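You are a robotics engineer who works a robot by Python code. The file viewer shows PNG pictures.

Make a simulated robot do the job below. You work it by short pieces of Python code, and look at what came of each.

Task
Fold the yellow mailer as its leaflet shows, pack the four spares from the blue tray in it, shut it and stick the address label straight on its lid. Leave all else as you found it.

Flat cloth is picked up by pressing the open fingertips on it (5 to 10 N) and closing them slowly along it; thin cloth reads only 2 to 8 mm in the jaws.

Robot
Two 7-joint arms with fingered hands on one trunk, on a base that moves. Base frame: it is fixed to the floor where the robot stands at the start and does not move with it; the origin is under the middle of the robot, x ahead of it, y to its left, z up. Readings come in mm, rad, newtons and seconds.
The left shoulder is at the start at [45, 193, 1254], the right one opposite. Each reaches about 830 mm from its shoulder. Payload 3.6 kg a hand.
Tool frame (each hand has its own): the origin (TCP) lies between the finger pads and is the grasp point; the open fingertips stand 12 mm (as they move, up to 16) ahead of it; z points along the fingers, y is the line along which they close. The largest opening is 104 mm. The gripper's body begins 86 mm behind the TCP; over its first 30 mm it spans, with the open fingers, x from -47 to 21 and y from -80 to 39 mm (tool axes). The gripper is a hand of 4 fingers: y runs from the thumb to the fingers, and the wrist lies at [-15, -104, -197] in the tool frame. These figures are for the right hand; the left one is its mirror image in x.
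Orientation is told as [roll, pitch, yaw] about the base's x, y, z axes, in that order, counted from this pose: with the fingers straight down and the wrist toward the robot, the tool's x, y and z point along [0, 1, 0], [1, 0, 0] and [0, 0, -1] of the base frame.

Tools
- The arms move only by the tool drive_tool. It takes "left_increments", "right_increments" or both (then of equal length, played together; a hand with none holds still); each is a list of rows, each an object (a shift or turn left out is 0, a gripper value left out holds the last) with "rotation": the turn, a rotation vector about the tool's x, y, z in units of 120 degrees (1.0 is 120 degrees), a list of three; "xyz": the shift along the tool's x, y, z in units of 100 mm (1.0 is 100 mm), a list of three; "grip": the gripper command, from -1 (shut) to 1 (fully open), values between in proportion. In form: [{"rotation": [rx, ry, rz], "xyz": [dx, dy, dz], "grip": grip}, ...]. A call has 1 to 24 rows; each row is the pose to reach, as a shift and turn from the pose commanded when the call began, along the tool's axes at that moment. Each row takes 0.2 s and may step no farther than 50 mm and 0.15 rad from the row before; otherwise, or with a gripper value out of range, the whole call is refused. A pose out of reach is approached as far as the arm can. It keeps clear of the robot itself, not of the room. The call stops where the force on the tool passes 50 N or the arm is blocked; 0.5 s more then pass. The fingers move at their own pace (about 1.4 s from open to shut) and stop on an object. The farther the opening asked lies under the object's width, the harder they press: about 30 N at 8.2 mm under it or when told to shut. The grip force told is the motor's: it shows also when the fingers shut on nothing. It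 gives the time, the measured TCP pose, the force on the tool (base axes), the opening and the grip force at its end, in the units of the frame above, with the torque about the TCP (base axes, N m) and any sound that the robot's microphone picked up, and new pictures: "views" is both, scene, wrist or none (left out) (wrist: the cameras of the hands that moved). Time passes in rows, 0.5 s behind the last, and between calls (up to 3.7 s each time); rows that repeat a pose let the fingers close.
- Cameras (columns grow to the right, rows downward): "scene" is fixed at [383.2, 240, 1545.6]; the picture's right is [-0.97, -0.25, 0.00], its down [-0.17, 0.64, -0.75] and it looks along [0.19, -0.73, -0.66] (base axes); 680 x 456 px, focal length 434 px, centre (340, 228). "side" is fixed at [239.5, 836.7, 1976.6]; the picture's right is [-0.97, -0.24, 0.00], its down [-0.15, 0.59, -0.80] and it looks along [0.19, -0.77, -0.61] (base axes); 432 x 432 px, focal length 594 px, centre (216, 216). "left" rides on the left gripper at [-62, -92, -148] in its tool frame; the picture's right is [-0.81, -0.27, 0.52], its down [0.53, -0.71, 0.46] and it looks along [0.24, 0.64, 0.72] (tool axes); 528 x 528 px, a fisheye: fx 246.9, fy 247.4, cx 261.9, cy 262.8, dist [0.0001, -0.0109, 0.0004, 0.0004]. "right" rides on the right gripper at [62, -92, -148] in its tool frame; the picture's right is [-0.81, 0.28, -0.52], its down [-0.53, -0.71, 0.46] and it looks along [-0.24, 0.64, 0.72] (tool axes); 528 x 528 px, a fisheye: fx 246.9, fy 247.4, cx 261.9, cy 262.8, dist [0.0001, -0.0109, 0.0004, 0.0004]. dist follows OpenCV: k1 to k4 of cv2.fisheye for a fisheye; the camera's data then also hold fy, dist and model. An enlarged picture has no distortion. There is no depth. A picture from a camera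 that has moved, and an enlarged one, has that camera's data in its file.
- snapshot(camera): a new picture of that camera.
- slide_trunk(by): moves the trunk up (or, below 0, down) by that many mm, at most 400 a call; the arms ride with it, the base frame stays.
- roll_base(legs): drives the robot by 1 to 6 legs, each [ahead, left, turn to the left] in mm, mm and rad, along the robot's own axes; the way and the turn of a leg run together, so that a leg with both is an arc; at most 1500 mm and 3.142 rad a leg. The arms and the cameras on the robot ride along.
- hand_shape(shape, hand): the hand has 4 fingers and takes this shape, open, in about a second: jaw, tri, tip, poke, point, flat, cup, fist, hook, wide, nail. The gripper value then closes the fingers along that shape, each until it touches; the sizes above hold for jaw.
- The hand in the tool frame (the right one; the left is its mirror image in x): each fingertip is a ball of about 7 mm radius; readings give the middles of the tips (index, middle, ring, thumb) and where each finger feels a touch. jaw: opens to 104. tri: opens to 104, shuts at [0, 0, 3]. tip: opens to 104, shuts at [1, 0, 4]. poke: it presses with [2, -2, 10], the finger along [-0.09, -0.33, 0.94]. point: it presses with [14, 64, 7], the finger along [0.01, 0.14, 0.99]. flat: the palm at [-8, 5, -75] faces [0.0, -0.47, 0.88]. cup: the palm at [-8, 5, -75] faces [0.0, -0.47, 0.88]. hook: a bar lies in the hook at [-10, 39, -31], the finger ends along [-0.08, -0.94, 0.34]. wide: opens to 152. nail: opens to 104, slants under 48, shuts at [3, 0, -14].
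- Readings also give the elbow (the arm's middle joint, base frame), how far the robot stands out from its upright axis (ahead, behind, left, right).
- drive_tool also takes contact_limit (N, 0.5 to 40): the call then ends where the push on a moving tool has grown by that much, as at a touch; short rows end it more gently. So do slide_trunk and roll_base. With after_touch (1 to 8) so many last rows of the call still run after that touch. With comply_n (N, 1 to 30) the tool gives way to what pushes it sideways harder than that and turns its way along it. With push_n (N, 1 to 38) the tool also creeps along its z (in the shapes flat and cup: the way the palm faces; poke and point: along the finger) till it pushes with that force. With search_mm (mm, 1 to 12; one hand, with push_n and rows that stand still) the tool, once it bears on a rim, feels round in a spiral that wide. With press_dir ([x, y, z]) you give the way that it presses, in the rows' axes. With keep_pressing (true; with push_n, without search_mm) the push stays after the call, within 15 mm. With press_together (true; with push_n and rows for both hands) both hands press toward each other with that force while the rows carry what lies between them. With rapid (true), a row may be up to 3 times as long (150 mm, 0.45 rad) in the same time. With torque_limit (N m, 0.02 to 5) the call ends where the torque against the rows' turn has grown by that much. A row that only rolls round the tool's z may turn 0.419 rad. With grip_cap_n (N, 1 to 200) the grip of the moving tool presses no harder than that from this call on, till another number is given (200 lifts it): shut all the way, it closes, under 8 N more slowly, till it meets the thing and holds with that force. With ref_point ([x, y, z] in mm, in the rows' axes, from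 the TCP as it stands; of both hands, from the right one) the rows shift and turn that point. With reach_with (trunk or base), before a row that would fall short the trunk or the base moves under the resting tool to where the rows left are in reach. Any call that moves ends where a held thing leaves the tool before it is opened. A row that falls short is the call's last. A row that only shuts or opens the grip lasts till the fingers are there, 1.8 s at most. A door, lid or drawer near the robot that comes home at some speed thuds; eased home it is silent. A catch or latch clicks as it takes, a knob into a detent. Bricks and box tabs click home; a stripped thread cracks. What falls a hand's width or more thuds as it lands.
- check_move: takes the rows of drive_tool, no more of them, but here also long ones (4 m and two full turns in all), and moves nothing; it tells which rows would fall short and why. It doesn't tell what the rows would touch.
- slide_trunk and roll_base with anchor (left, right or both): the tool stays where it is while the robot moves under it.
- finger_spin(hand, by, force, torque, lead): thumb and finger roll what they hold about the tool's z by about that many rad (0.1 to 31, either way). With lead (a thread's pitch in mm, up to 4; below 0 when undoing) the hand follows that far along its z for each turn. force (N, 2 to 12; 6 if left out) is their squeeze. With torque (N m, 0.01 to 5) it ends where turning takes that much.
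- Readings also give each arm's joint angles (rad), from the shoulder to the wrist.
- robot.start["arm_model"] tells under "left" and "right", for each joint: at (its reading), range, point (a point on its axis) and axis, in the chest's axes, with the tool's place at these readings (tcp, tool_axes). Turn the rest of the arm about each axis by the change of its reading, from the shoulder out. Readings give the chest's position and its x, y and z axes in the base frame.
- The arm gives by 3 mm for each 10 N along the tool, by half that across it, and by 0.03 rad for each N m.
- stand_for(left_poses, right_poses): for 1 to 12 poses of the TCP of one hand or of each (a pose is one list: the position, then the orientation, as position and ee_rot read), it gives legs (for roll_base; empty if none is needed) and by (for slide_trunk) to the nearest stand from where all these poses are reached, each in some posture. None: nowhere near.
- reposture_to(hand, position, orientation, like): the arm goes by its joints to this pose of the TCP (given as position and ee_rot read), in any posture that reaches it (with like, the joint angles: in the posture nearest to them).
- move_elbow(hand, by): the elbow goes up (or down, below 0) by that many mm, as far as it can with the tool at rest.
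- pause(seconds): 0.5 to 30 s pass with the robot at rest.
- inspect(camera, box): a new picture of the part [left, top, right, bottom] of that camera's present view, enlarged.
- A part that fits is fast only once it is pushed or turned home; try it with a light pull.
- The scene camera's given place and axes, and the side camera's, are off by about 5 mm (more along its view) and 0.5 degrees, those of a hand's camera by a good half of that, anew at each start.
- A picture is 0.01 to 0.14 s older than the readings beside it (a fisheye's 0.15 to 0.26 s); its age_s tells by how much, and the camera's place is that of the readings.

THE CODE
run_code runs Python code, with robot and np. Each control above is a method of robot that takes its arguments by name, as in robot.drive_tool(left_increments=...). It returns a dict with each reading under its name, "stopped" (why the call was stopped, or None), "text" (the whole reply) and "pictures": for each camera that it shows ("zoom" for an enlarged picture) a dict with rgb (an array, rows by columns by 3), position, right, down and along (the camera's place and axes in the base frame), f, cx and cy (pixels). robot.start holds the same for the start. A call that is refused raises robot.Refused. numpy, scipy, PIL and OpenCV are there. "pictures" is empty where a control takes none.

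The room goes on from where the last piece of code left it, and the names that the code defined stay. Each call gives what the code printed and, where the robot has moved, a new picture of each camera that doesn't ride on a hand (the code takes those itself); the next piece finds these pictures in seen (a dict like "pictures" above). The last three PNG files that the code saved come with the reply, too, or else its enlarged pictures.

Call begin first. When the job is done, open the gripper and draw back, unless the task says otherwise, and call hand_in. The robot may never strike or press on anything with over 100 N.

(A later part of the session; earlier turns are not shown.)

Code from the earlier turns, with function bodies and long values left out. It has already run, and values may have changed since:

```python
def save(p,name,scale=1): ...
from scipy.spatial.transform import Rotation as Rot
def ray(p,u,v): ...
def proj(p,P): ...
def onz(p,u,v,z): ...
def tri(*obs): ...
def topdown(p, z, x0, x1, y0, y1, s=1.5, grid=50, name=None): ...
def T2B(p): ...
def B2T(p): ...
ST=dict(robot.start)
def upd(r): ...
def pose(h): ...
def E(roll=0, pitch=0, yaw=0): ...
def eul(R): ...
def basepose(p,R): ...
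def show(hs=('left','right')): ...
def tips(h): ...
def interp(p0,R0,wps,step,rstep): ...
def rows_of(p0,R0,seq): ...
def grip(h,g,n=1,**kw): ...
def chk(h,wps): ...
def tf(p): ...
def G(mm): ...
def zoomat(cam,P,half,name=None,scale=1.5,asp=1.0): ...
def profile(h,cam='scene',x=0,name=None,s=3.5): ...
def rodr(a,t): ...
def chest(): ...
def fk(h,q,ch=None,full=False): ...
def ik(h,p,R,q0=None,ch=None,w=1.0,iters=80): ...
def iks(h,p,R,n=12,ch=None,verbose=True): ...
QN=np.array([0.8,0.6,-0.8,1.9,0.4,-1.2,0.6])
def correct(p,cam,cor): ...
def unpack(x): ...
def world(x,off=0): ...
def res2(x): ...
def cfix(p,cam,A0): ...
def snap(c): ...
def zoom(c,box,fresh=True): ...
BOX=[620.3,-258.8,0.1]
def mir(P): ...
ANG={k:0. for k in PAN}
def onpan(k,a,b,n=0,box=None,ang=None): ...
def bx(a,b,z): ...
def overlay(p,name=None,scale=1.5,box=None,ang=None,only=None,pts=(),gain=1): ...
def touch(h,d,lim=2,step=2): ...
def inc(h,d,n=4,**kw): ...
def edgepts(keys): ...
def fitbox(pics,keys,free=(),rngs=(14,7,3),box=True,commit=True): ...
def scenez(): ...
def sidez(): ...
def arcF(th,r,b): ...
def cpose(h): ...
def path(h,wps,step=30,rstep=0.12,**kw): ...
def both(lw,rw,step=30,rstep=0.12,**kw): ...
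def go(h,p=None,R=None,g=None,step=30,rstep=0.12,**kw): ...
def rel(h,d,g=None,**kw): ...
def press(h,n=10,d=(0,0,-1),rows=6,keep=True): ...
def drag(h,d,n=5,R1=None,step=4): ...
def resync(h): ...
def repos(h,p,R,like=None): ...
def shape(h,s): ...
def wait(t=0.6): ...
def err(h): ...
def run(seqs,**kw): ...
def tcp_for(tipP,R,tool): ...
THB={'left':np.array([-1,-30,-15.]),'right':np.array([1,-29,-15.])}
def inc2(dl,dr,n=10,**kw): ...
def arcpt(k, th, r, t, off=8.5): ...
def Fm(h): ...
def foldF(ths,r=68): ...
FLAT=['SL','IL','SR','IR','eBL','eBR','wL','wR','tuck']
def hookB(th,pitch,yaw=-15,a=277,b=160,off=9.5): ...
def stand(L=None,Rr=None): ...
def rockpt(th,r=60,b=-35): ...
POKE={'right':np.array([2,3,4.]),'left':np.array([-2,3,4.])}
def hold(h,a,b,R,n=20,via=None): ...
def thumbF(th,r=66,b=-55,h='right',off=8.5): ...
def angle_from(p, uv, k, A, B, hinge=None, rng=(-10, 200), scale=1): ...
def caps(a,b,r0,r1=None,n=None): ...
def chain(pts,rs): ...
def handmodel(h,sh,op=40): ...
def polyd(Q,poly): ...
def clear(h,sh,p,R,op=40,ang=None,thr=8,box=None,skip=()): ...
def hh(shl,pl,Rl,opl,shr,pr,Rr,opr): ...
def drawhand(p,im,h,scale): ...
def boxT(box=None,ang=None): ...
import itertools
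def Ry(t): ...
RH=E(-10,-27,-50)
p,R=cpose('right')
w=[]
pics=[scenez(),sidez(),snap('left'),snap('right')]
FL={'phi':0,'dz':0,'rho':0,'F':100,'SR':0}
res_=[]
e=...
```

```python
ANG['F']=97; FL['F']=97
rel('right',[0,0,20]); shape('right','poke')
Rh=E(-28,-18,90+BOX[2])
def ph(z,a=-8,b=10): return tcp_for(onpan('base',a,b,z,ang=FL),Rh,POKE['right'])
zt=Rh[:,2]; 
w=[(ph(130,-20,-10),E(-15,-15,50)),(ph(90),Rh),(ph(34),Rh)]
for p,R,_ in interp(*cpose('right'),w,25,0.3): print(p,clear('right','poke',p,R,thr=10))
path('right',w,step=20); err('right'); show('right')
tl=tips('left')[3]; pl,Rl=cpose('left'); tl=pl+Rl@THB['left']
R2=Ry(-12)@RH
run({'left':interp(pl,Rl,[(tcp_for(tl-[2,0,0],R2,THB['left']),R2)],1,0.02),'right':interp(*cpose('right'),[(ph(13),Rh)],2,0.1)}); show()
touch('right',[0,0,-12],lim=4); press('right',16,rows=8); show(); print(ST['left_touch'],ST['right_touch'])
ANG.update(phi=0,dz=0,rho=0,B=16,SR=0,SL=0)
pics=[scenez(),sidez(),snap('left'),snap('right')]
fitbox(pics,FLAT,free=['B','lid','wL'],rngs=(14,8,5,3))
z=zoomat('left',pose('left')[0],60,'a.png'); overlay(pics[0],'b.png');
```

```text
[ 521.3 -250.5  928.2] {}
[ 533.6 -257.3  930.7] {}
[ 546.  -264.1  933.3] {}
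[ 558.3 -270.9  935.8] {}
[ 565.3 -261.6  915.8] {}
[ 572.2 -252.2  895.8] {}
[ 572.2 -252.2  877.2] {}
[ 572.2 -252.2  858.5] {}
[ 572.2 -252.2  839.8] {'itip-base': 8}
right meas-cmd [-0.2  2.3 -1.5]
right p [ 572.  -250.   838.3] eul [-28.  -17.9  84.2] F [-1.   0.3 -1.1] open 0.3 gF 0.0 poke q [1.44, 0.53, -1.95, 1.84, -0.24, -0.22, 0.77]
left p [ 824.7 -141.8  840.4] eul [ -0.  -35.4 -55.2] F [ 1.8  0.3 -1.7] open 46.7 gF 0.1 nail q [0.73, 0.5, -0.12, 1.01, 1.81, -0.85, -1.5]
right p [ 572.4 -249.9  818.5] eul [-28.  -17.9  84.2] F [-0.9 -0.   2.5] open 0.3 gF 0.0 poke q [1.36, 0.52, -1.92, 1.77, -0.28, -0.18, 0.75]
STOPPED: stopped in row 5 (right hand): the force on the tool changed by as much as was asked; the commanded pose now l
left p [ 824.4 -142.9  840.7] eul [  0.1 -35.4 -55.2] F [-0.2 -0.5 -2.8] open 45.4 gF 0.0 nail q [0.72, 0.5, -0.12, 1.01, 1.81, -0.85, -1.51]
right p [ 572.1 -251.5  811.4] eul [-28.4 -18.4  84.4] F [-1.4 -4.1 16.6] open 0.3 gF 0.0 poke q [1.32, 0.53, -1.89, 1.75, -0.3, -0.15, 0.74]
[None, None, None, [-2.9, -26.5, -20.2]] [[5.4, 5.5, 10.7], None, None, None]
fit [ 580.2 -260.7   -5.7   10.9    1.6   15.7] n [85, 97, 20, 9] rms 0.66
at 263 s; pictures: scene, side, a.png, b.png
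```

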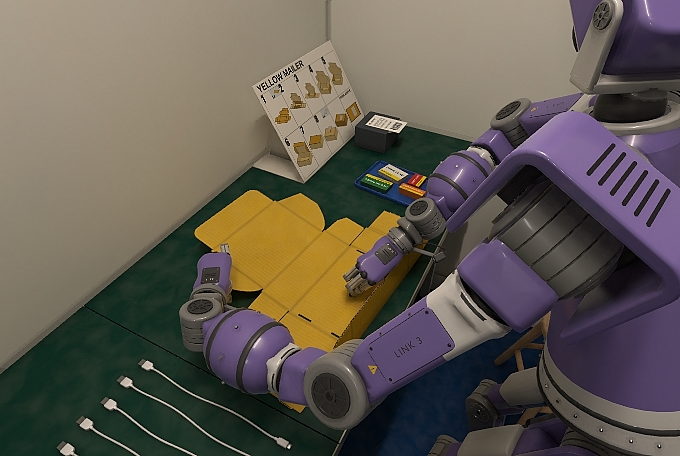

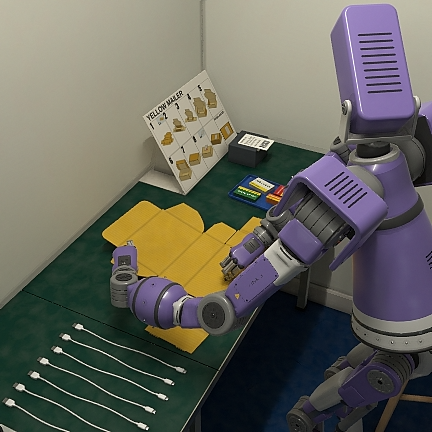

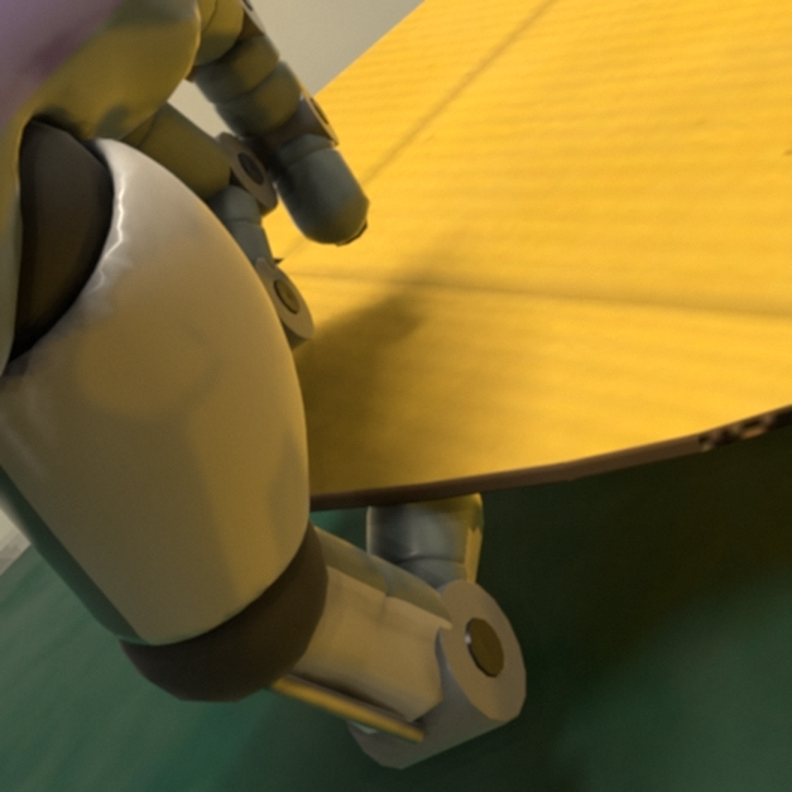

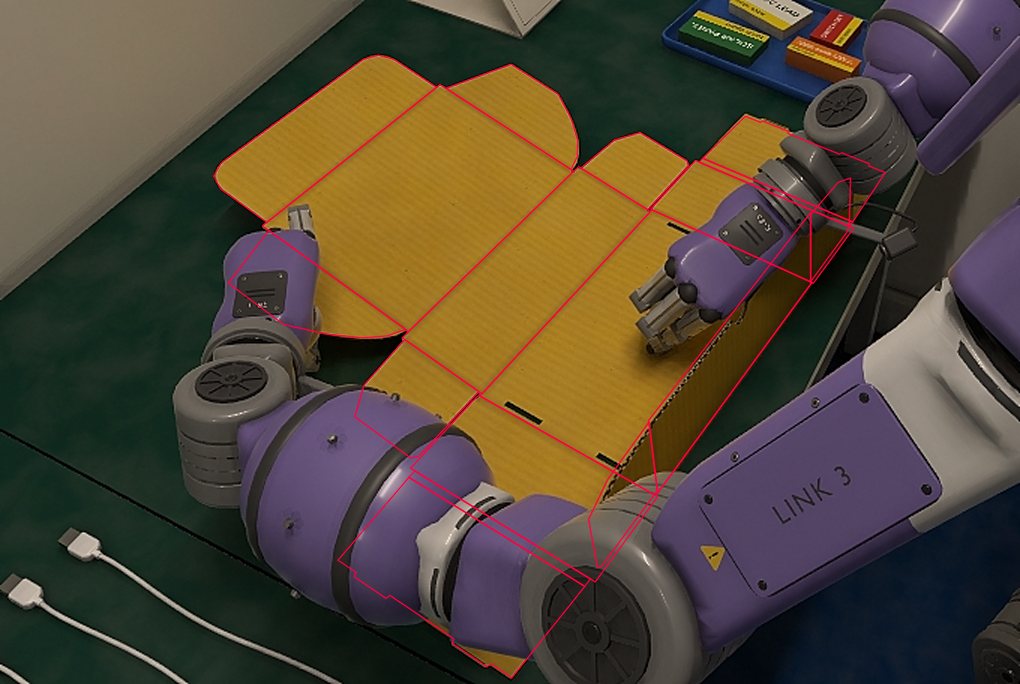

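```python
Rz_=lambda t: rodr(np.array([0,0,1.]),np.radians(t))
def hookW(th,a,b,wl=16,lid=2,R0_=None,fr=0.8):
    A={'B':th,'wL':wl,'lid':lid}; R=Ry(-fr*th)@(R0_ if R0_ is not None else RH)
    return (tcp_for(onpan('wL',a,b,-8.5,ang=A),R,THB['left']),R,None),A
T=boxT()['wL']; print(T[0].T@(tips('left')[3]-T[1]))
plan=[(18,226,166,E(-10,-29,-52)),(26,232,167,E(-10,-32,-55)),(35,240,168,E(-8,-35,-60)),(45,246,169,E(-5,-36,-65)),(55,250,169,E(0,-36,-68)),(65,250,169,E(0,-36,-68))]
for th,a,b,R_ in plan:
    w_,A=hookW(th,a,b,R0_=R_); q,e,mg,pts=ik('left',w_[0],w_[1]); print(th,w_[0],clear('left','nail',w_[0],w_[1],46,ang=A),round(e),round(mg,2),pts[3])
path('left',[hookW(th,a,b,R0_=R_)[0] for th,a,b,R_ in plan[:3]],step=5,rstep=0.04); wait(0.8); show(); print(ST['left_touch'])
ANG.update(B=35)
pics=[scenez(),sidez(),snap('left'),snap('right')]
fitbox(pics,FLAT,free=['B','lid','wL'],rngs=(14,8,5,3))
z=zoomat('left',pose('left')[0],60,'a.png'); overlay(pics[0],'b.png');
```

```text
[213.5 166.1  -8.2]
18 [ 829.8 -144.1  863.1] {'thumb-wL': 2, 'ttip-wL': 0} 0 0.75 [444.6   6.9 999.4]
26 [ 823.4 -143.5  888.1] {'thumb-wL': 1, 'ttip-wL': 0} 0 0.73 [437.9   5.1 994.6]
35 [ 812.2 -142.6  915.8] {'thumb-wL': 2, 'ttip-wL': 0} 0 0.72 [429.5   6.2 989.7]
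45 [ 793.1 -140.8  941.9] {'thumb-wL': 3, 'ttip-wL': 0} 0 0.72 [410.3  10.2 980.5]
55 [ 769.6 -138.6  963.6] {'thumb-wL': 3, 'ttip-wL': 0} 0 0.66 [378.9   3.6 965.5]
65 [ 740.8 -135.7  977.8] {'thumb-wL': 2, 'ttip-wL': 0} 0 0.61 [351.6  -3.  955.7]
left p [ 812.2 -144.7  915.5] eul [ 26.  -47.4 -83. ] F [ 1.1  0.2 -0.4] open 46.4 gF 0.1 nail q [0.67, 0.48, 0.05, 1.12, 1.97, -1.07, -1.9]
right p [ 573.3 -251.   811.7] eul [-28.4 -18.3  84.4] F [-4.2 -6.4 15.7] open 0.3 gF 0.0 poke q [1.32, 0.53, -1.89, 1.75, -0.3, -0.15, 0.74]
[None, None, None, [-4.2, -26.4, -16.1]]
fit [ 579.9 -261.    -5.8   23.5    6.3   37.6] n [56, 86, 17, 8] rms 0.79
at 267 s; pictures: scene, side, a.png, b.png
```

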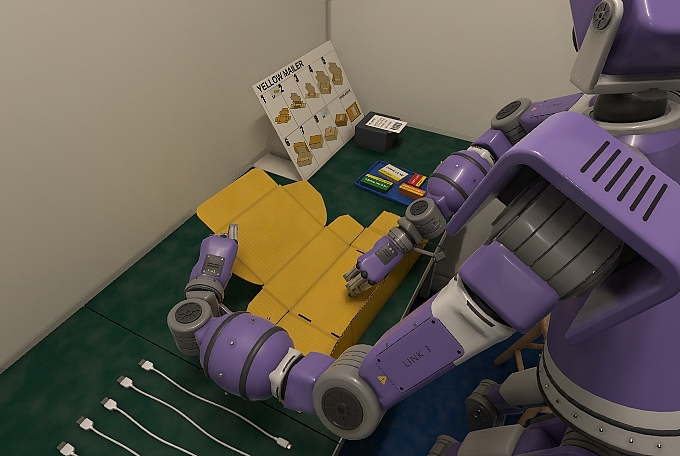

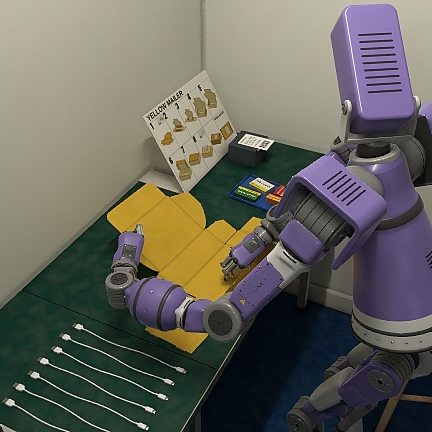

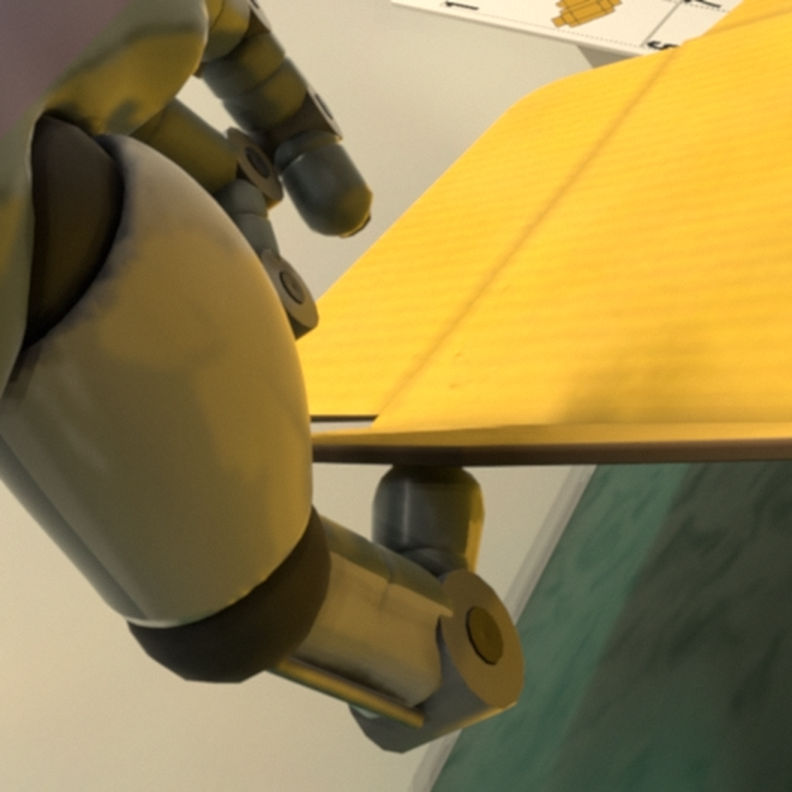

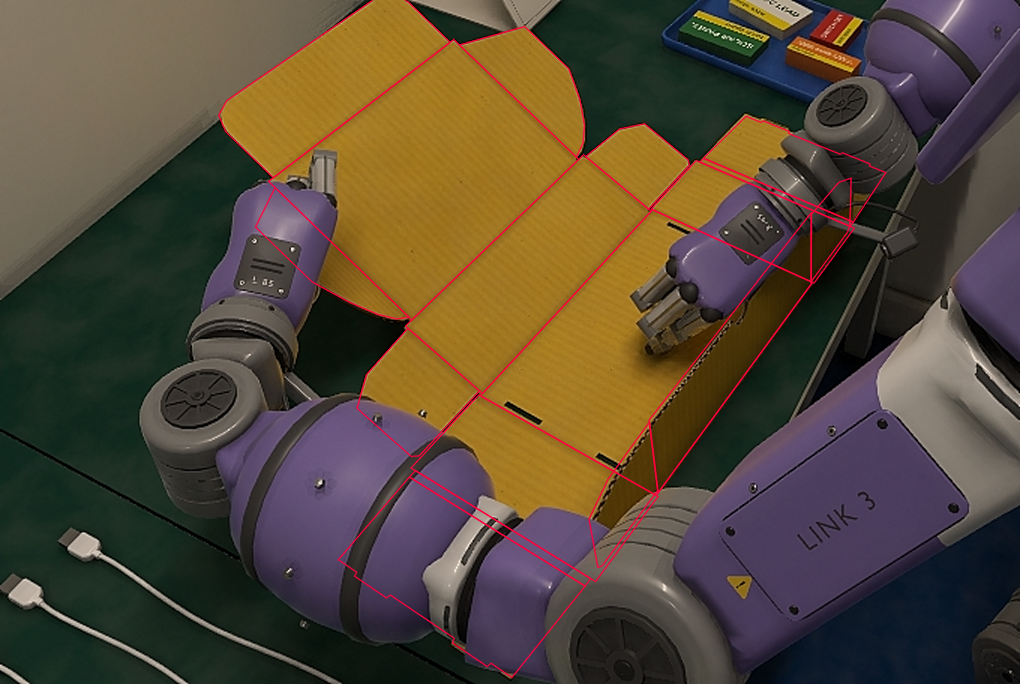

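```python
T=boxT()['wL']; print(T[0].T@(tips('left')[3]-T[1]))
def wingR(A,side=1,tilt=0,yaw=0):
    Rw=boxT(ang=A)['wL' if side==1 else 'wR'][0]
    y=Rw[:,2]; z=-side*Rw[:,1]; R=np.stack([np.cross(y,z),y,z],1)
    return R@rodr(np.array([1.,0,0]),np.radians(tilt))@rodr(np.array([0,1.,0]),np.radians(yaw))
p0,R0_=cpose('left')
for A in ({'B':26,'lid':6,'wL':55},{'B':50,'lid':8,'wL':55},{'B':80,'lid':8,'wL':55},{'B':100,'lid':8,'wL':55},{'B':122,'lid':8,'wL':55}):
  for yw in(-60,-30,0,30,60):
    R=wingR(A,yaw=yw); P=tcp_for(onpan('wL',245,171,0,ang=A),R,[-3,0,-14]); q,e,mg,pts=ik('left',P,R)
    print(A['B'],yw,eul(R),round(np.degrees(Rot.from_matrix(R0_.T@R).magnitude())),round(e),round(mg,2),pts[3],pts[5],clear('left','nail',P,R,2,ang=A,thr=5),hh('nail',P,R,2,'poke',*pose('right'),0))
```

```text
[237.9 174.7  -9.3]
26 -60 [ -22.7  -29.1 -116.2] 76 141 0.0 [ 576.5  -34.7 1171.9] [ 852.4   -2.3 1090.4] {'itip-wL': 0, 'curl-wL': -8, 'ttip-wL': -1} 215
26 -30 [   7.3  -29.1 -116.2] 50 42 0.14 [ 568.2  -17.4 1151.8] [ 836.9   27.7 1054.2] {'itip-wL': 0, 'curl-wL': -6, 'ttip-wL': 0} 214
26 0 [  37.3  -29.1 -116.2] 33 0 0.5 [ 493.7   37.3 1052.6] [ 779.2   57.5 1009.6] {'itip-wL': 0, 'curl-wL': 0, 'ttip-wL': 0} 207
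26 30 [  67.3  -29.1 -116.2] 37 0 0.46 [424.1  -0.7 985. ] [705.7  56.  949. ] {'itip-wL': 0, 'curl-wL': 4, 'ttip-wL': -1} 185
26 60 [  97.3  -29.1 -116.2] 59 35 0.0 [414.4 -72.4 973. ] [665.9  25.1 868.1] {'cam-IL': -9, 'cam-table': -19, 'itip-wL': 0, 'curl-wL': 2, 'ttip-wL': 0} 159
50 -60 [   2.9  -17.7 -126.5] 66 0 0.25 [ 547.7   46.3 1143.8] [ 829.1   -9.5 1105.5] {'itip-wL': 0, 'curl-wL': -8, 'ttip-wL': -1} 175
50 -30 [  32.9  -17.7 -126.5] 49 0 0.52 [ 468.2  102.5 1070.5] [ 750.5   41.  1086.2] {'itip-wL': 0, 'curl-wL': -6, 'ttip-wL': -1} 171
50 0 [  62.9  -17.7 -126.5] 48 0 0.59 [394.6  63.3 993. ] [ 682.2   67.3 1025.2] {'itip-wL': 0, 'curl-wL': 0, 'ttip-wL': -1} 163
50 30 [  92.9  -17.7 -126.5] 62 0 0.11 [366.6 -23.4 956.6] [642.5  62.4 938.7] {'itip-wL': 0, 'curl-wL': 4, 'ttip-wL': -1} 148
50 60 [ 122.9  -17.7 -126.5] 84 138 0.0 [400.7 -88.2 967.5] [639.1  27.7 851.3] {'wrist-IL': 2, 'wrist-table': 4, 'cam-IL': -8, 'cam-table': -17, 'itip-wL': 0, 'curl-wL': 2, 'ttip-wL': -1} 128
80 -60 [  28.4   -1.1 -130.8] 65 0 0.66 [ 423.8  174.4 1113.4] [ 659.2    7.8 1136.7] {'itip-wL': 0, 'curl-wL': -8, 'ttip-wL': 0} 124
80 -30 [  58.4   -1.1 -130.8] 63 0 0.58 [ 329.6  133.8 1016.2] [ 601.4   56.1 1078.4] {'itip-wL': 0, 'curl-wL': -6, 'ttip-wL': -1} 122
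80 0 [  88.4   -1.1 -130.8] 73 0 0.12 [290.7  25.6 953.6] [572.9  78.4 990.2] {'itip-wL': 0, 'curl-wL': 0, 'ttip-wL': 0} 117
80 30 [ 118.4   -1.1 -130.8] 91 124 0.0 [325.6 -63.1 944.4] [578.9  68.6 896.6] {'itip-wL': 0, 'curl-wL': 4, 'ttip-wL': 0} 111
80 60 [ 148.4   -1.1 -130.8] 113 351 0.0 [402.1 -78.  967.4] [615.8  13.1 794.9] {'wrist-IL': -26, 'wrist-table': -26, 'cam-IL': -9, 'cam-table': -12, 'itip-wL': 0, 'curl-wL': 2, 'ttip-wL': 0} 100
100 -60 [  44.9   10.2 -129.5] 71 0 0.29 [ 327.   207.  1103.7] [ 547.2   19.1 1107.2] {'itip-wL': 0, 'curl-wL': -8, 'ttip-wL': 0} 103
100 -30 [  74.9   10.2 -129.5] 76 0 0.25 [228.4  89.7 984.3] [ 512.9   65.1 1031.1] {'itip-wL': 0, 'curl-wL': -6, 'ttip-wL': 0} 103
100 0 [ 104.9   10.2 -129.5] 91 114 0.0 [247.3 -27.9 943.6] [514.2  83.8 938.5] {'itip-wL': 0, 'curl-wL': 0, 'ttip-wL': 0} 101
100 30 [ 134.9   10.2 -129.5] 110 275 0.0 [314.5 -69.9 942.8] [548.9  66.5 841.7] {'cam-IL': -3, 'cam-table': -1, 'itip-wL': 0, 'curl-wL': 4, 'ttip-wL': -1} 95
100 60 [ 164.9   10.2 -129.5] 133 635 0.0 [398.8 -59.3 965.7] [529.9 -37.9 708.5] {'palm-eFL': 2, 'wrist-IL': -42, 'wrist-table': -49, 'cam-IL': -10, 'cam-table': -10, 'itip-wL': 0, 'curl-eFL': 4, 'curl-wL': 2, 'ttip-wL': -1} 89
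122 -60 [  64.5   21.6 -124. ] 82 0 0.19 [ 321.7  239.9 1189.6] [ 443.7   29.6 1032.6] {'itip-wL': 0, 'curl-wL': -8, 'ttip-wL': -1} 87
122 -30 [  94.5   21.6 -124. ] 94 150 0.0 [159.2  -6.3 968.3] [437.5  71.1 948.8] {'itip-wL': 0, 'curl-wL': -6, 'ttip-wL': -1} 93
122 0 [ 124.5   21.6 -124. ] 111 309 0.0 [225.9 -58.2 944.3] [464.   86.9 866.7] {'cam-table': -5, 'index-F': 4, 'index-eFL': 2, 'itip-wL': 0, 'curl-wL': 0, 'ttip-wL': -1} 93
122 30 [ 154.5   21.6 -124. ] 132 650 0.0 [352.7 -35.  951.3] [501.9  35.6 713.5] {'palm-eFL': -15, 'palm-IL': 4, 'wrist-IL': -30, 'wrist-table': -49, 'cam-IL': -17, 'cam-table': -27, 'index-F': -1, 'index-eFL': -8, 'itip-wL': 0, 'curl-eFL': 1, 'curl-wL': 4, 'thumb-eFL': -1, 'ttip-wL': -1} 91
122 60 [-175.5   21.6 -124. ] 155 743 0.07 [369.7 -86.6 955.8] [487.2 -69.5 691.8] {'palm-eFL': -13, 'palm-SL': -3, 'palm-TL': -5, 'palm-IL': -9, 'palm-table': -7, 'wrist-SL': -1, 'wrist-TL': -8, 'wrist-IL': -39, 'wrist-table': -73, 'cam-IL': -12, 'cam-table': -10, 'index-F': -3, 'index-eFL': -4, 'itip-F': 5, 'itip-wL': 0, 'curl-F': 3, 'curl-eFL': -10, 'curl-wL': 2, 'ttip-wL': -1} 85
at 267 s; pictures: none, as the robot has not moved
```

```python
A={'B':25,'lid':6,'wL':55}; R=wingR(A,yaw=10)
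tp=onpan('wL',245,171,-8.5,ang=A)
path('left',[(tcp_for(tp,R,[-1,-31,-15]),R)],step=2,rstep=0.05); show('left'); print(ST['left_touch'])
seq=[]
for op in (40,34,28,22,16,10,5): seq+= [(tcp_for(tp,R,[-1,-op/2-8,-15]),R,G(op))]*2
seq+=[(tcp_for(tp,R,[-1,-9,-15]),R,-1)]*4
run({'left':seq},grip_cap_n=12); show('left'); print(ST['left_touch'],ST['left_fingertips'])
ANG.update(A)
pics=[scenez(),sidez(),snap('left'),snap('right')]
fitbox(pics,FLAT,free=['B','lid','wL'],rngs=(10,5,3),box=False)
T=boxT()['wL']; print((tips('left')[[0,3]]-T[1])@T[0])
z=zoomat('left',pose('left')[0],60,'a.png'); overlay(pics[0],'b.png');
```

```text
left p [ 795.2 -166.3  923.4] eul [  46.4  -29.8 -115.7] F [ 1.   2.1 -1.5] open 46.2 gF 0.0 nail q [0.79, 0.52, -0.06, 1.08, 1.88, -1.32, -2.21]
[None, None, None, [-1.1, -24.4, -13.7]]
left p [ 803.7 -149.2  912.3] eul [  46.4  -29.8 -115.6] F [-0.1 -0.3 -0.8] open 0.0 gF 11.7 nail q [0.85, 0.53, -0.06, 0.94, 1.89, -1.37, -2.29]
None [[-4.2, 2.9, -13.5], [8.3, -3.3, -57.9], [25.2, -5.0, -64.9], [-2.8, -6.8, -16.2]]
fit [ 579.9 -261.    -5.8    3.3  -11.7  103.5] n [45, 50, 23, 13] rms 1.13
[[182.9 220.8 -52.4]
 [185.6 216.7 -61.2]]
at 276 s; pictures: scene, side, a.png, b.png
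```

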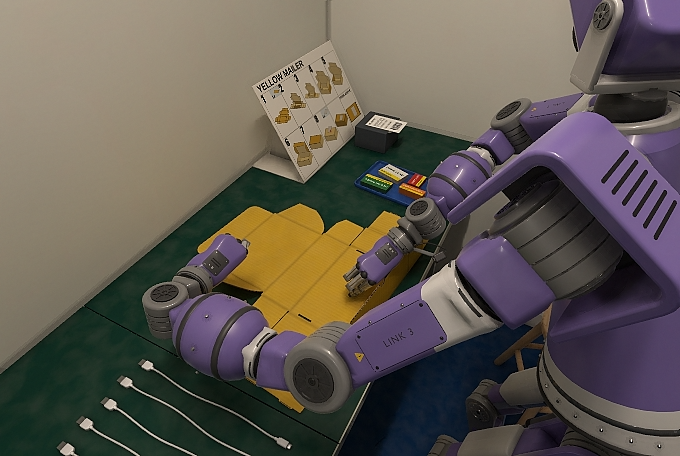

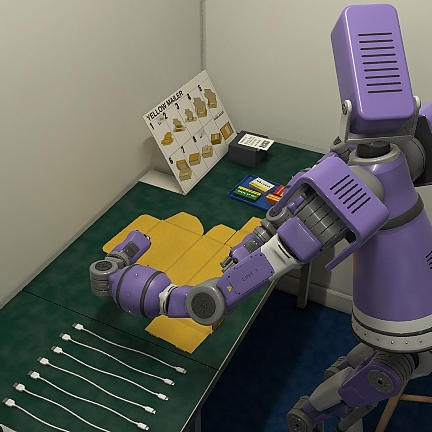

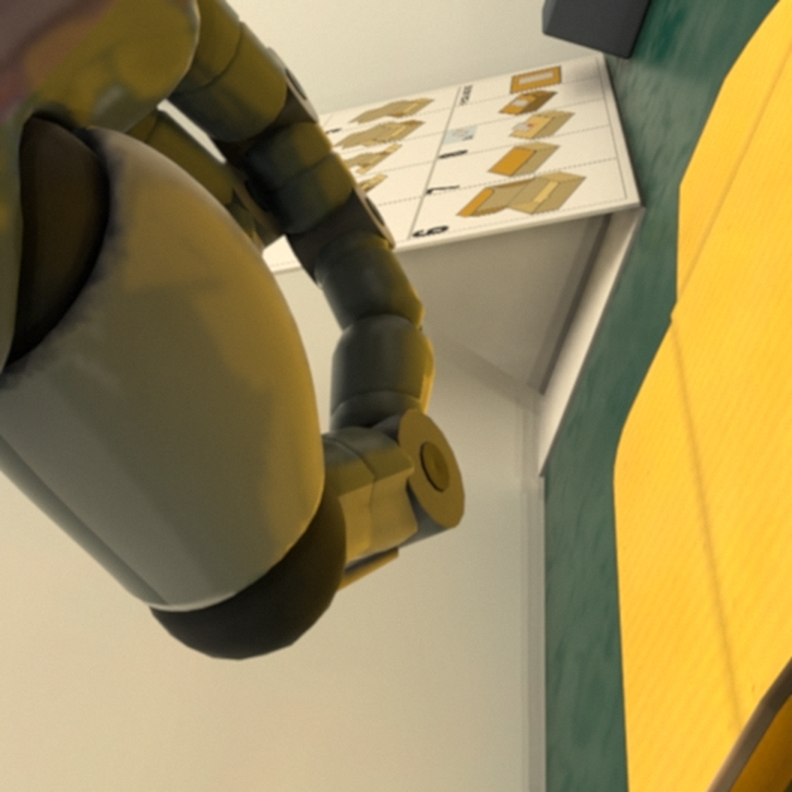

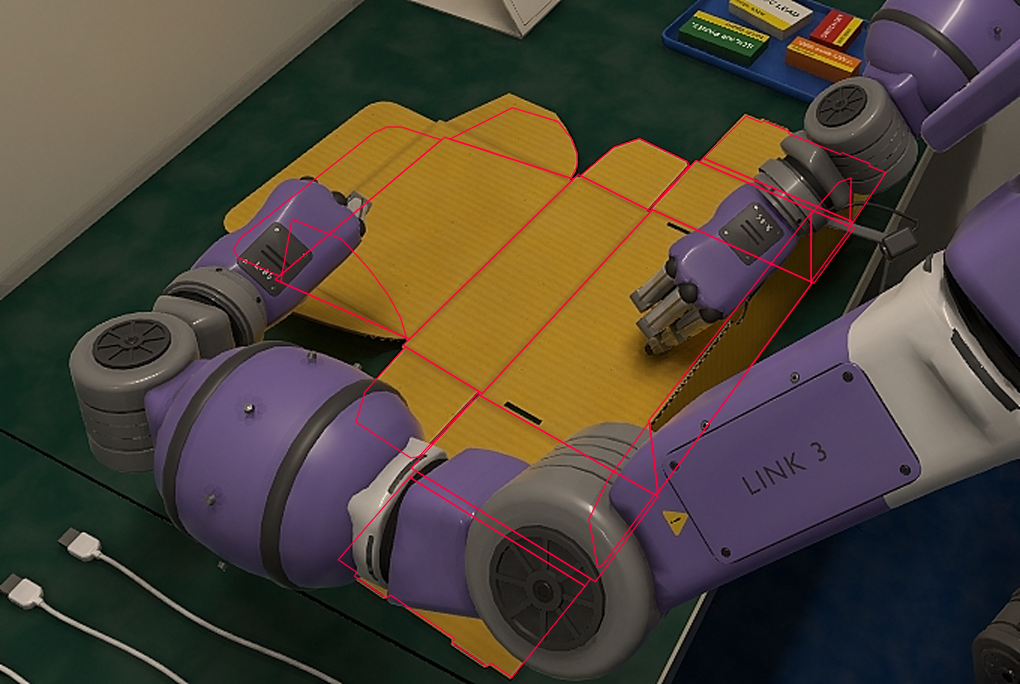

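```python
go('left',[740,-20,980],E(0,-10,-70),step=20)
shape('left','flat'); print(ST['left_fingertips'],ST['left_opening'])
ANG.update(B=3,lid=1,wL=35)
pics=[scenez(),sidez(),snap('left'),snap('right')]
fitbox(pics,FLAT,free=['B','lid','wL','tuck'],rngs=(10,5,3),box=False)
overlay(pics[2],'a.png',1.8)
show('left')
z=zoomat('right',pose('left')[0]+pose('left')[1]@[0,30,-60],130,'b.png')
z=zoomat('side',pose('left')[0]+pose('left')[1]@[0,30,-60],130,'c.png',2)
```

```text
[[-11.3, 93.3, -23.5], [10.1, 99.9, -12.7], [31.2, 88.5, -15.4], [-44.6, 53.6, -45.7]] 96.0
fit [ 580.4 -260.9   -5.7    2.7   -2.7   40.3    0.5] n [85, 72, 46, 8] rms 1.25
left p [741.8 -20.8 979.2] eul [ -0.1  -9.9 -70. ] F [ 0.3 -0.3  1. ] open 96.0 gF 0.0 flat q [0.7, 1.02, -0.14, 1.5, 1.69, -1.29, -0.96]
at 279 s; pictures: scene, side, a.png, b.png, c.png
```

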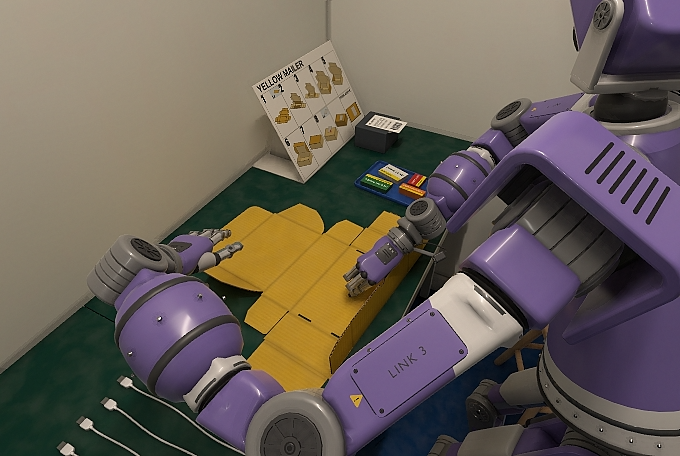

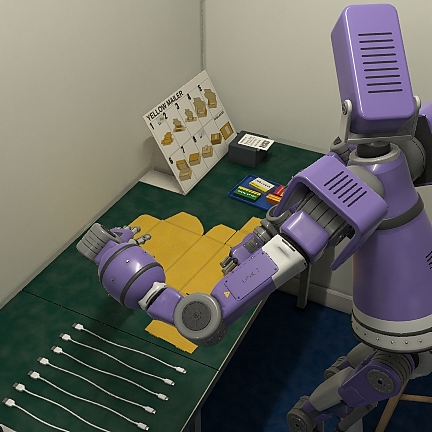

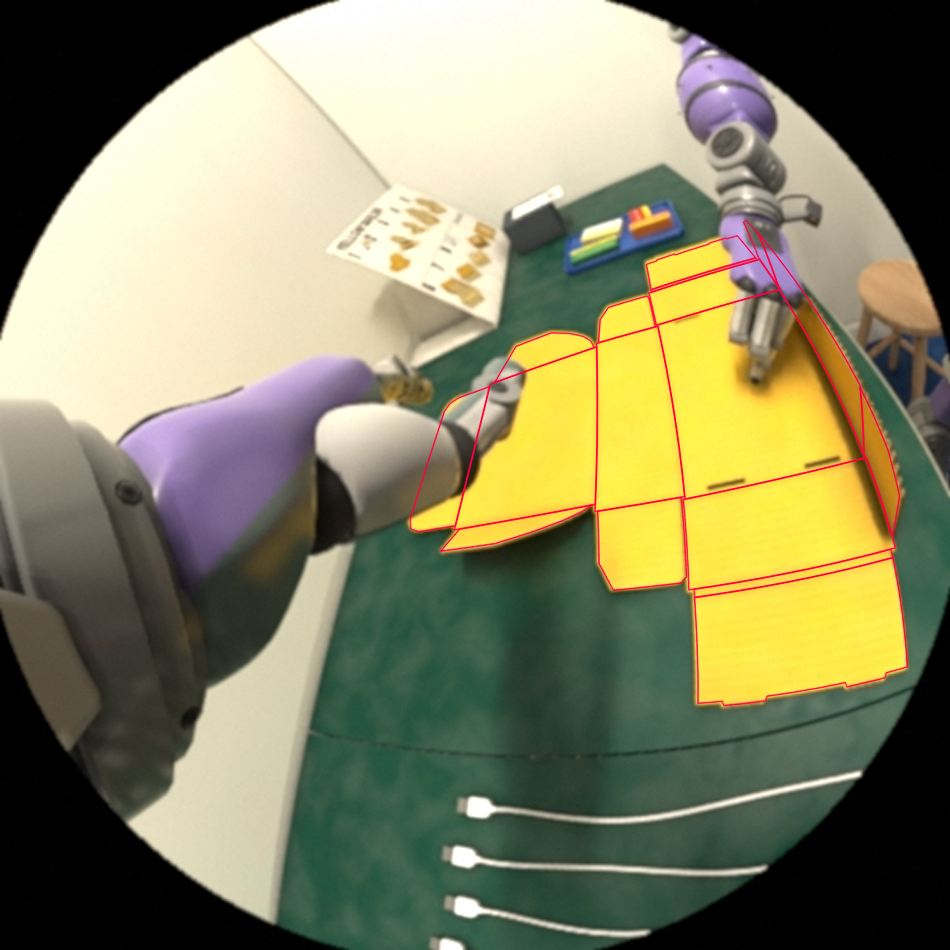

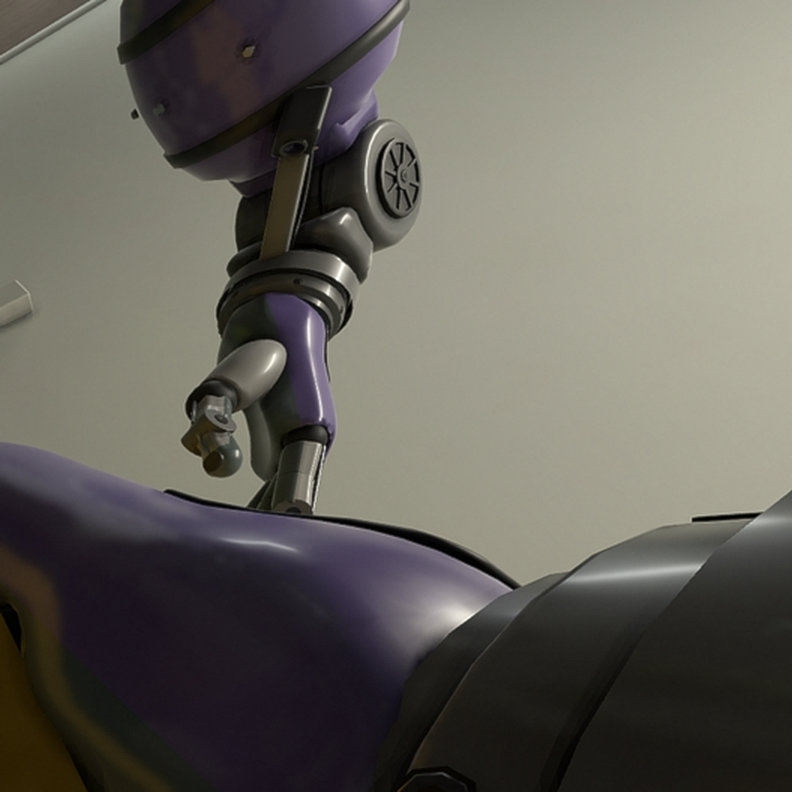

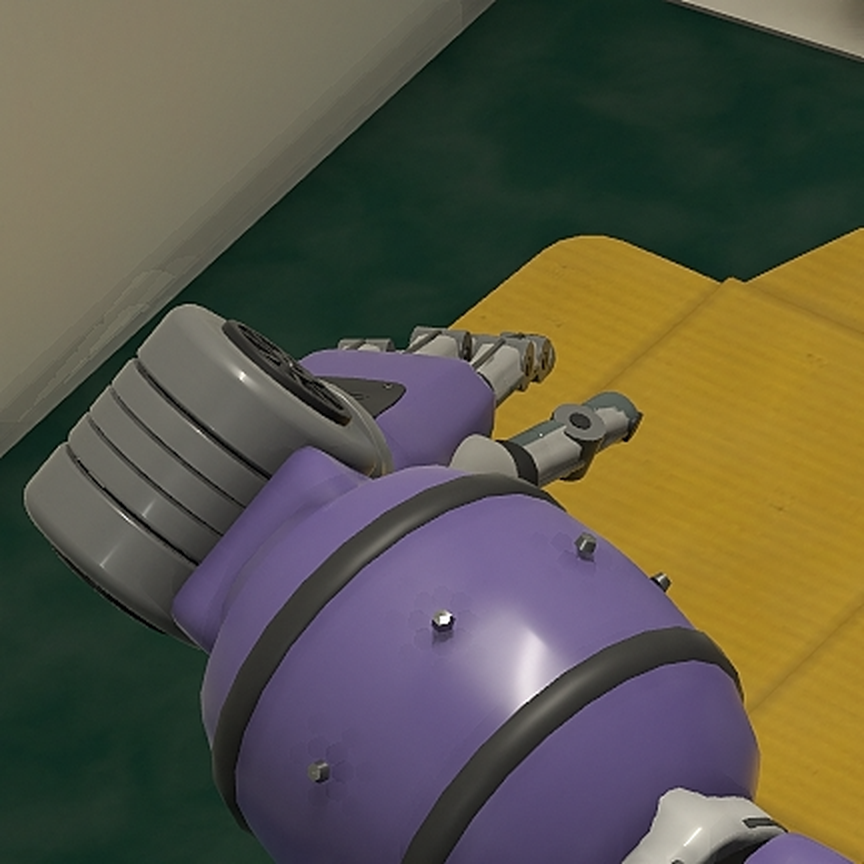

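```python
_hm=handmodel
def handmodel(h,sh,op=40):
    if sh!='flat': return _hm(h,sh,op)
    S={k:v for k,v in _hm('right','jaw',40).items() if k in('palm','wrist','cam')}
    S['index']=np.array(chain([(9,32,-73),(10,70,-48),(11,93,-23.5)],[10,9,7]))
    S['mid']=np.array(chain([(-13,35,-76),(-11,72,-45),(-10,100,-12.7)],[10,9,7])+chain([(-35,32,-80),(-33,66,-48),(-31,88.5,-15.4)],[10,9,7]))
    S['thumb']=np.array(chain([(5,-25,-95),(30,5,-75),(45,35,-58),(44.6,53.6,-45.7)],[14,11,9,7.5]))
    if h=='left':
        for v in S.values(): v[:,0]*=-1
    return S
ANG.update(B=2.7,lid=-2.7,wL=40,tuck=0)
MID=np.array([10,100,-12.7]); IFL=np.array([-11.3,93.3,-23.5])
def flatpose(th,a,b,R,lid=5,wl=40):
    # place hand so that the nearest finger tip touches the lid's outer face
    A={'B':th,'lid':lid,'wL':wl}; Rl_,t=boxT(ang=A)['lid']; n=Rl_[:,2]
    P=tcp_for(onpan('lid',a,b,0,ang=A),R,MID)
    for _ in range(8):
        S=handmodel('left','flat'); S=np.concatenate([S['index'],S['mid']]); Q=(S[:,:3]@R.T+P-t)@Rl_
        m=Q[:,1]<115; P=P-n*((Q[m,2]+S[m,3]).max()+1)
    return P,R,A
y0=BOX[2]
R1=E(3,-22,-55+y0)
w=[(tcp_for(bx(222,215,60),R1,MID),R1),(tcp_for(bx(222,215,13),R1,MID),R1),(tcp_for(bx(268,145,13),R1,MID),R1)]
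for P,R in w: q,e,mg,pts=ik('left',P,R); print(P,clear('left','flat',P,R,thr=10),round(e),round(mg,2),pts[5])
PL=[]
for th,a,b,R in [(15,272,110,E(8,-22,-60+y0)),(25,272,95,E(15,-22,-68+y0)),(40,270,95,E(22,-20,-78+y0)),(60,268,95,E(25,-15,-90+y0)),(80,265,95,E(25,-10,-98+y0)),(100,260,95,E(25,-5,-100+y0)),(125,255,95,E(25,0,-100+y0))]:
    P,R,A=flatpose(th,a,b,R); q,e,mg,pts=ik('left',P,R,q); print(th,P,clear('left','flat',P,R,ang=A,thr=10),round(e),round(mg,2),pts[3],hh('flat',P,R,2,'poke',*pose('right'),0)); PL.append((P,R))
```

```text
[771.7   2.8 812.8] {} 0 0.82 [692.4 154.2 957.1]
[771.7   2.8 765.8] {'mid-table': 6} 0 0.68 [692.4 154.2 910.1]
[810.5 -71.5 765.8] {'index-wL': -2, 'mid-wL': 5, 'mid-table': 6, 'thumb-wL': 5} 0 0.59 [731.1  80.  910.1]
15 [ 817.6 -102.2  788.3] {'palm-wL': 2, 'index-lid': -3, 'index-wL': -3, 'mid-lid': 8, 'mid-wL': 7, 'thumb-lid': 6, 'thumb-wL': -6} 0 0.79 [ 460.2   20.5 1015.5] 201
25 [ 827.1 -111.4  807.4] {'palm-wL': 4, 'index-lid': -1, 'index-wL': -1, 'mid-lid': 9, 'mid-wL': 9, 'thumb-lid': -3, 'thumb-wL': -3} 0 0.82 [ 464.7   21.8 1019.5] 197
40 [ 820.2 -103.4  856.7] {'palm-wL': 4, 'index-lid': -2, 'index-wL': -2, 'mid-lid': 9, 'mid-wL': 9, 'thumb-lid': 8, 'thumb-wL': -5} 0 0.88 [ 454.8   53.4 1025.4] 190
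60 [792.  -93.7 914.4] {'index-lid': -1, 'index-wL': -1, 'thumb-wL': -5} 0 0.79 [ 451.1  100.8 1053.3] 181
80 [742.4 -85.9 951.2] {'index-lid': -1, 'index-wL': -1, 'thumb-wL': -3} 0 0.77 [ 432.1  146.7 1082.3] 158
100 [680.  -77.6 962.1] {'index-lid': 0, 'index-wL': 0, 'thumb-wL': 0} 0 0.66 [ 389.4  188.  1105.6] 121
125 [603.4 -68.2 941.4] {'index-lid': 0, 'index-wL': 2, 'thumb-wL': 7} 0 0.36 [ 326.8  216.  1121.4] 80
at 279 s; pictures: none, as the robot has not moved
```

```python
path('left',w[:1],step=20); err('left'); path('left',w[1:2],step=8); path('left',w[2:],step=6); err('left'); show('left'); print(ST['left_touch'])
path('left',PL[:3],step=6,rstep=0.05); wait(0.8); show(); print(ST['left_touch'])
ANG.update(B=38,lid=6,wL=40)
pics=[scenez(),sidez(),snap('left'),snap('right')]
fitbox(pics,FLAT,free=['B','lid'],rngs=(14,8,5,3))
overlay(pics[2],'a.png',1.8); overlay(pics[0],'b.png');
```

```text
left meas-cmd [ 1.6 -3.8 -2. ]
left meas-cmd [ 0.1 -2.3 -1.8]
left p [810.6 -73.8 764. ] eul [  2.8 -22.4 -60.7] F [ 0.7 -0.8 -0.2] open 95.7 gF 0.0 flat q [0.88, 0.5, -0.12, 0.59, 1.69, -1.01, -1.75]
[[-16.0, 98.6, -30.2], None, None, None]
left p [ 820.4 -107.2  854.9] eul [ 21.9 -20.1 -83.6] F [ 0.9  0.5 -1.3] open 95.7 gF 0.1 flat q [0.79, 0.62, -0.2, 1.08, 1.64, -1.03, -1.72]
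right p [ 574.1 -251.6  811.5] eul [-28.6 -18.4  84.4] F [ 0.2 -3.  16.4] open 0.3 gF 0.1 poke q [1.32, 0.53, -1.88, 1.74, -0.3, -0.15, 0.74]
[None, None, None, [-48.5, 62.6, -48.4]]
fit [ 581.5 -260.6   -6.7   46.3    3.5] n [57, 69, 10, 13] rms 0.88
at 291 s; pictures: scene, side, a.png, b.png
```

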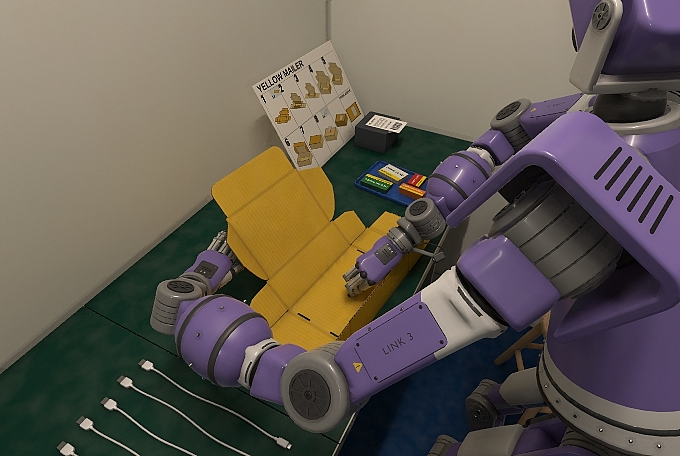

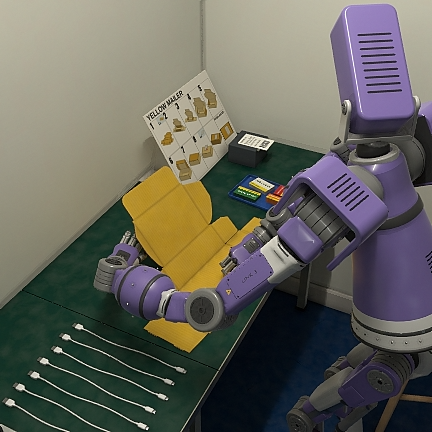

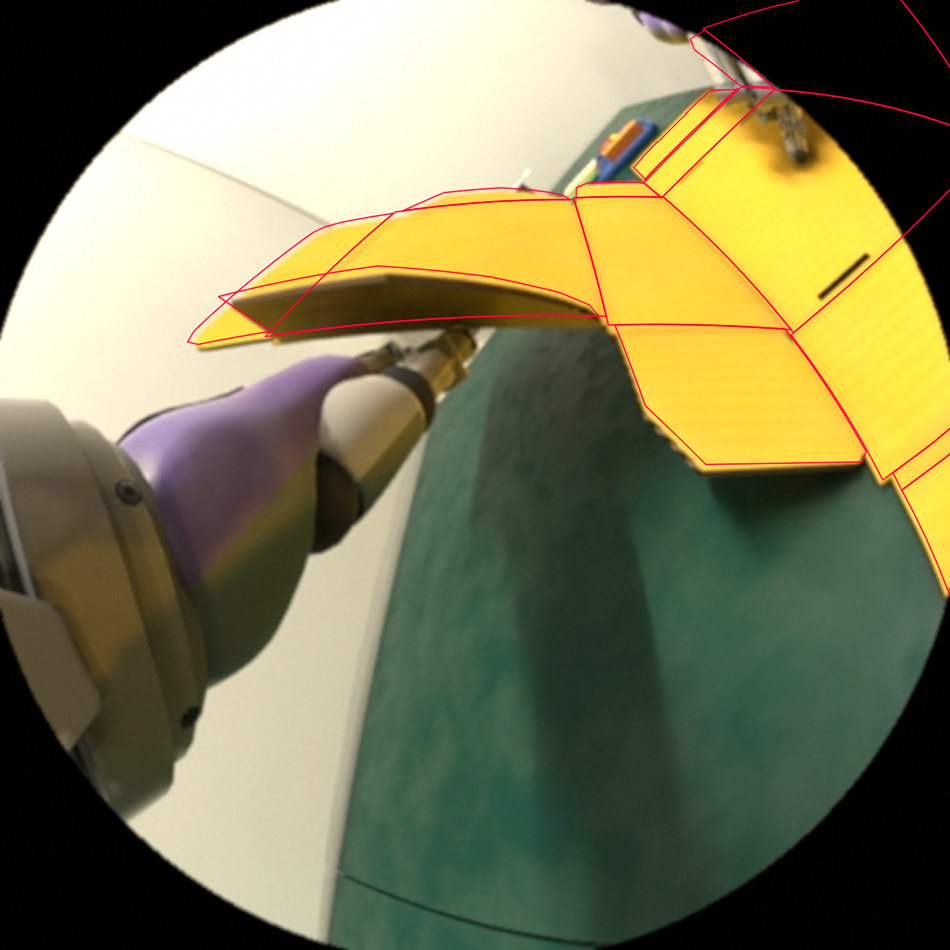

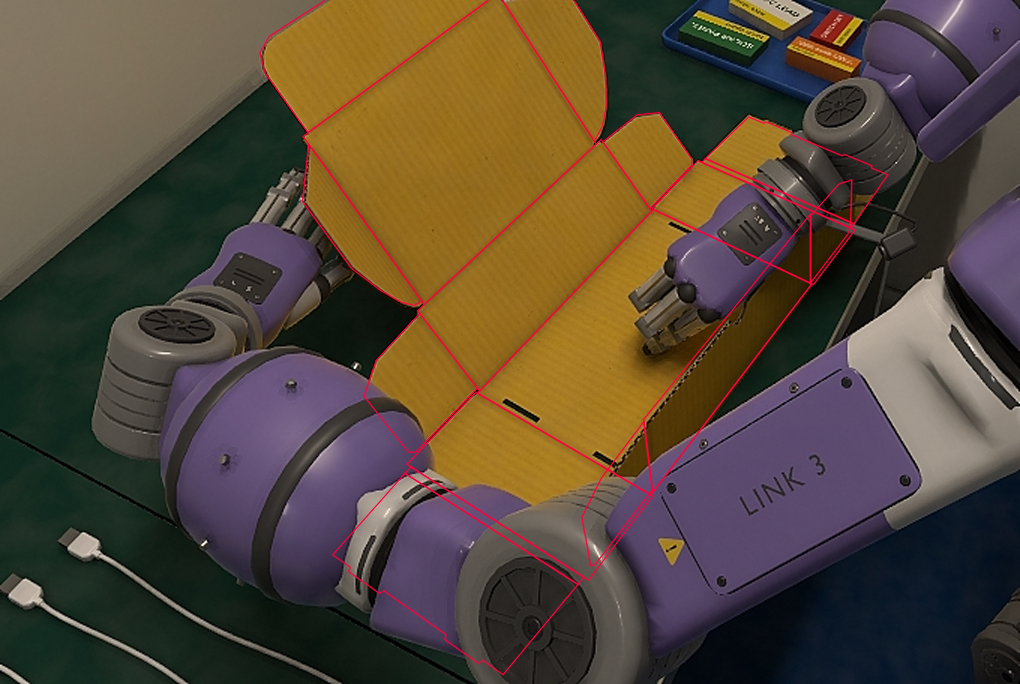

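```python
T=boxT()['lid']; print((tips('left')-T[1])@T[0])
y0=BOX[2]; PL=[]
for th,a,b,R in [(52,266,88,E(22,-16,-86+y0)),(64,262,85,E(25,-13,-93+y0)),(80,255,85,E(25,-10,-98+y0)),(90,250,85,E(25,-8,-100+y0)),(100,245,85,E(25,-5,-100+y0))]:
    P,R,A=flatpose(th,a,b,R); PL.append((P,R))
path('left',PL,step=7,rstep=0.05); wait(0.8); show(); print(ST['left_touch'])
ANG.update(B=100,lid=6,wL=40)
pics=[scenez(),sidez(),snap('left'),snap('right')]
overlay(pics[2],'a.png',1.8); overlay(snap('scene'),'b.png',1.8);
```

```text
[[247.7  93.5 -36.3]
 [267.6  90.4 -50.1]
 [285.5 107.6 -55.8]
 [217.1 125.2  -5.4]]
left p [689.7 -90.3 948.3] eul [  25.    -5.3 -106.5] F [ 1.6  2.2 -1. ] open 95.7 gF 0.0 flat q [0.5, 0.98, -0.13, 1.8, 1.66, -1.2, -1.51]
right p [ 574.2 -251.2  811.5] eul [-28.6 -18.4  84.4] F [ 0.7 -3.1 15.8] open 0.3 gF 0.0 poke q [1.32, 0.53, -1.88, 1.74, -0.3, -0.15, 0.74]
[None, None, None, [-41.8, 66.3, -47.9]]
at 299 s; pictures: scene, side, a.png, b.png
```

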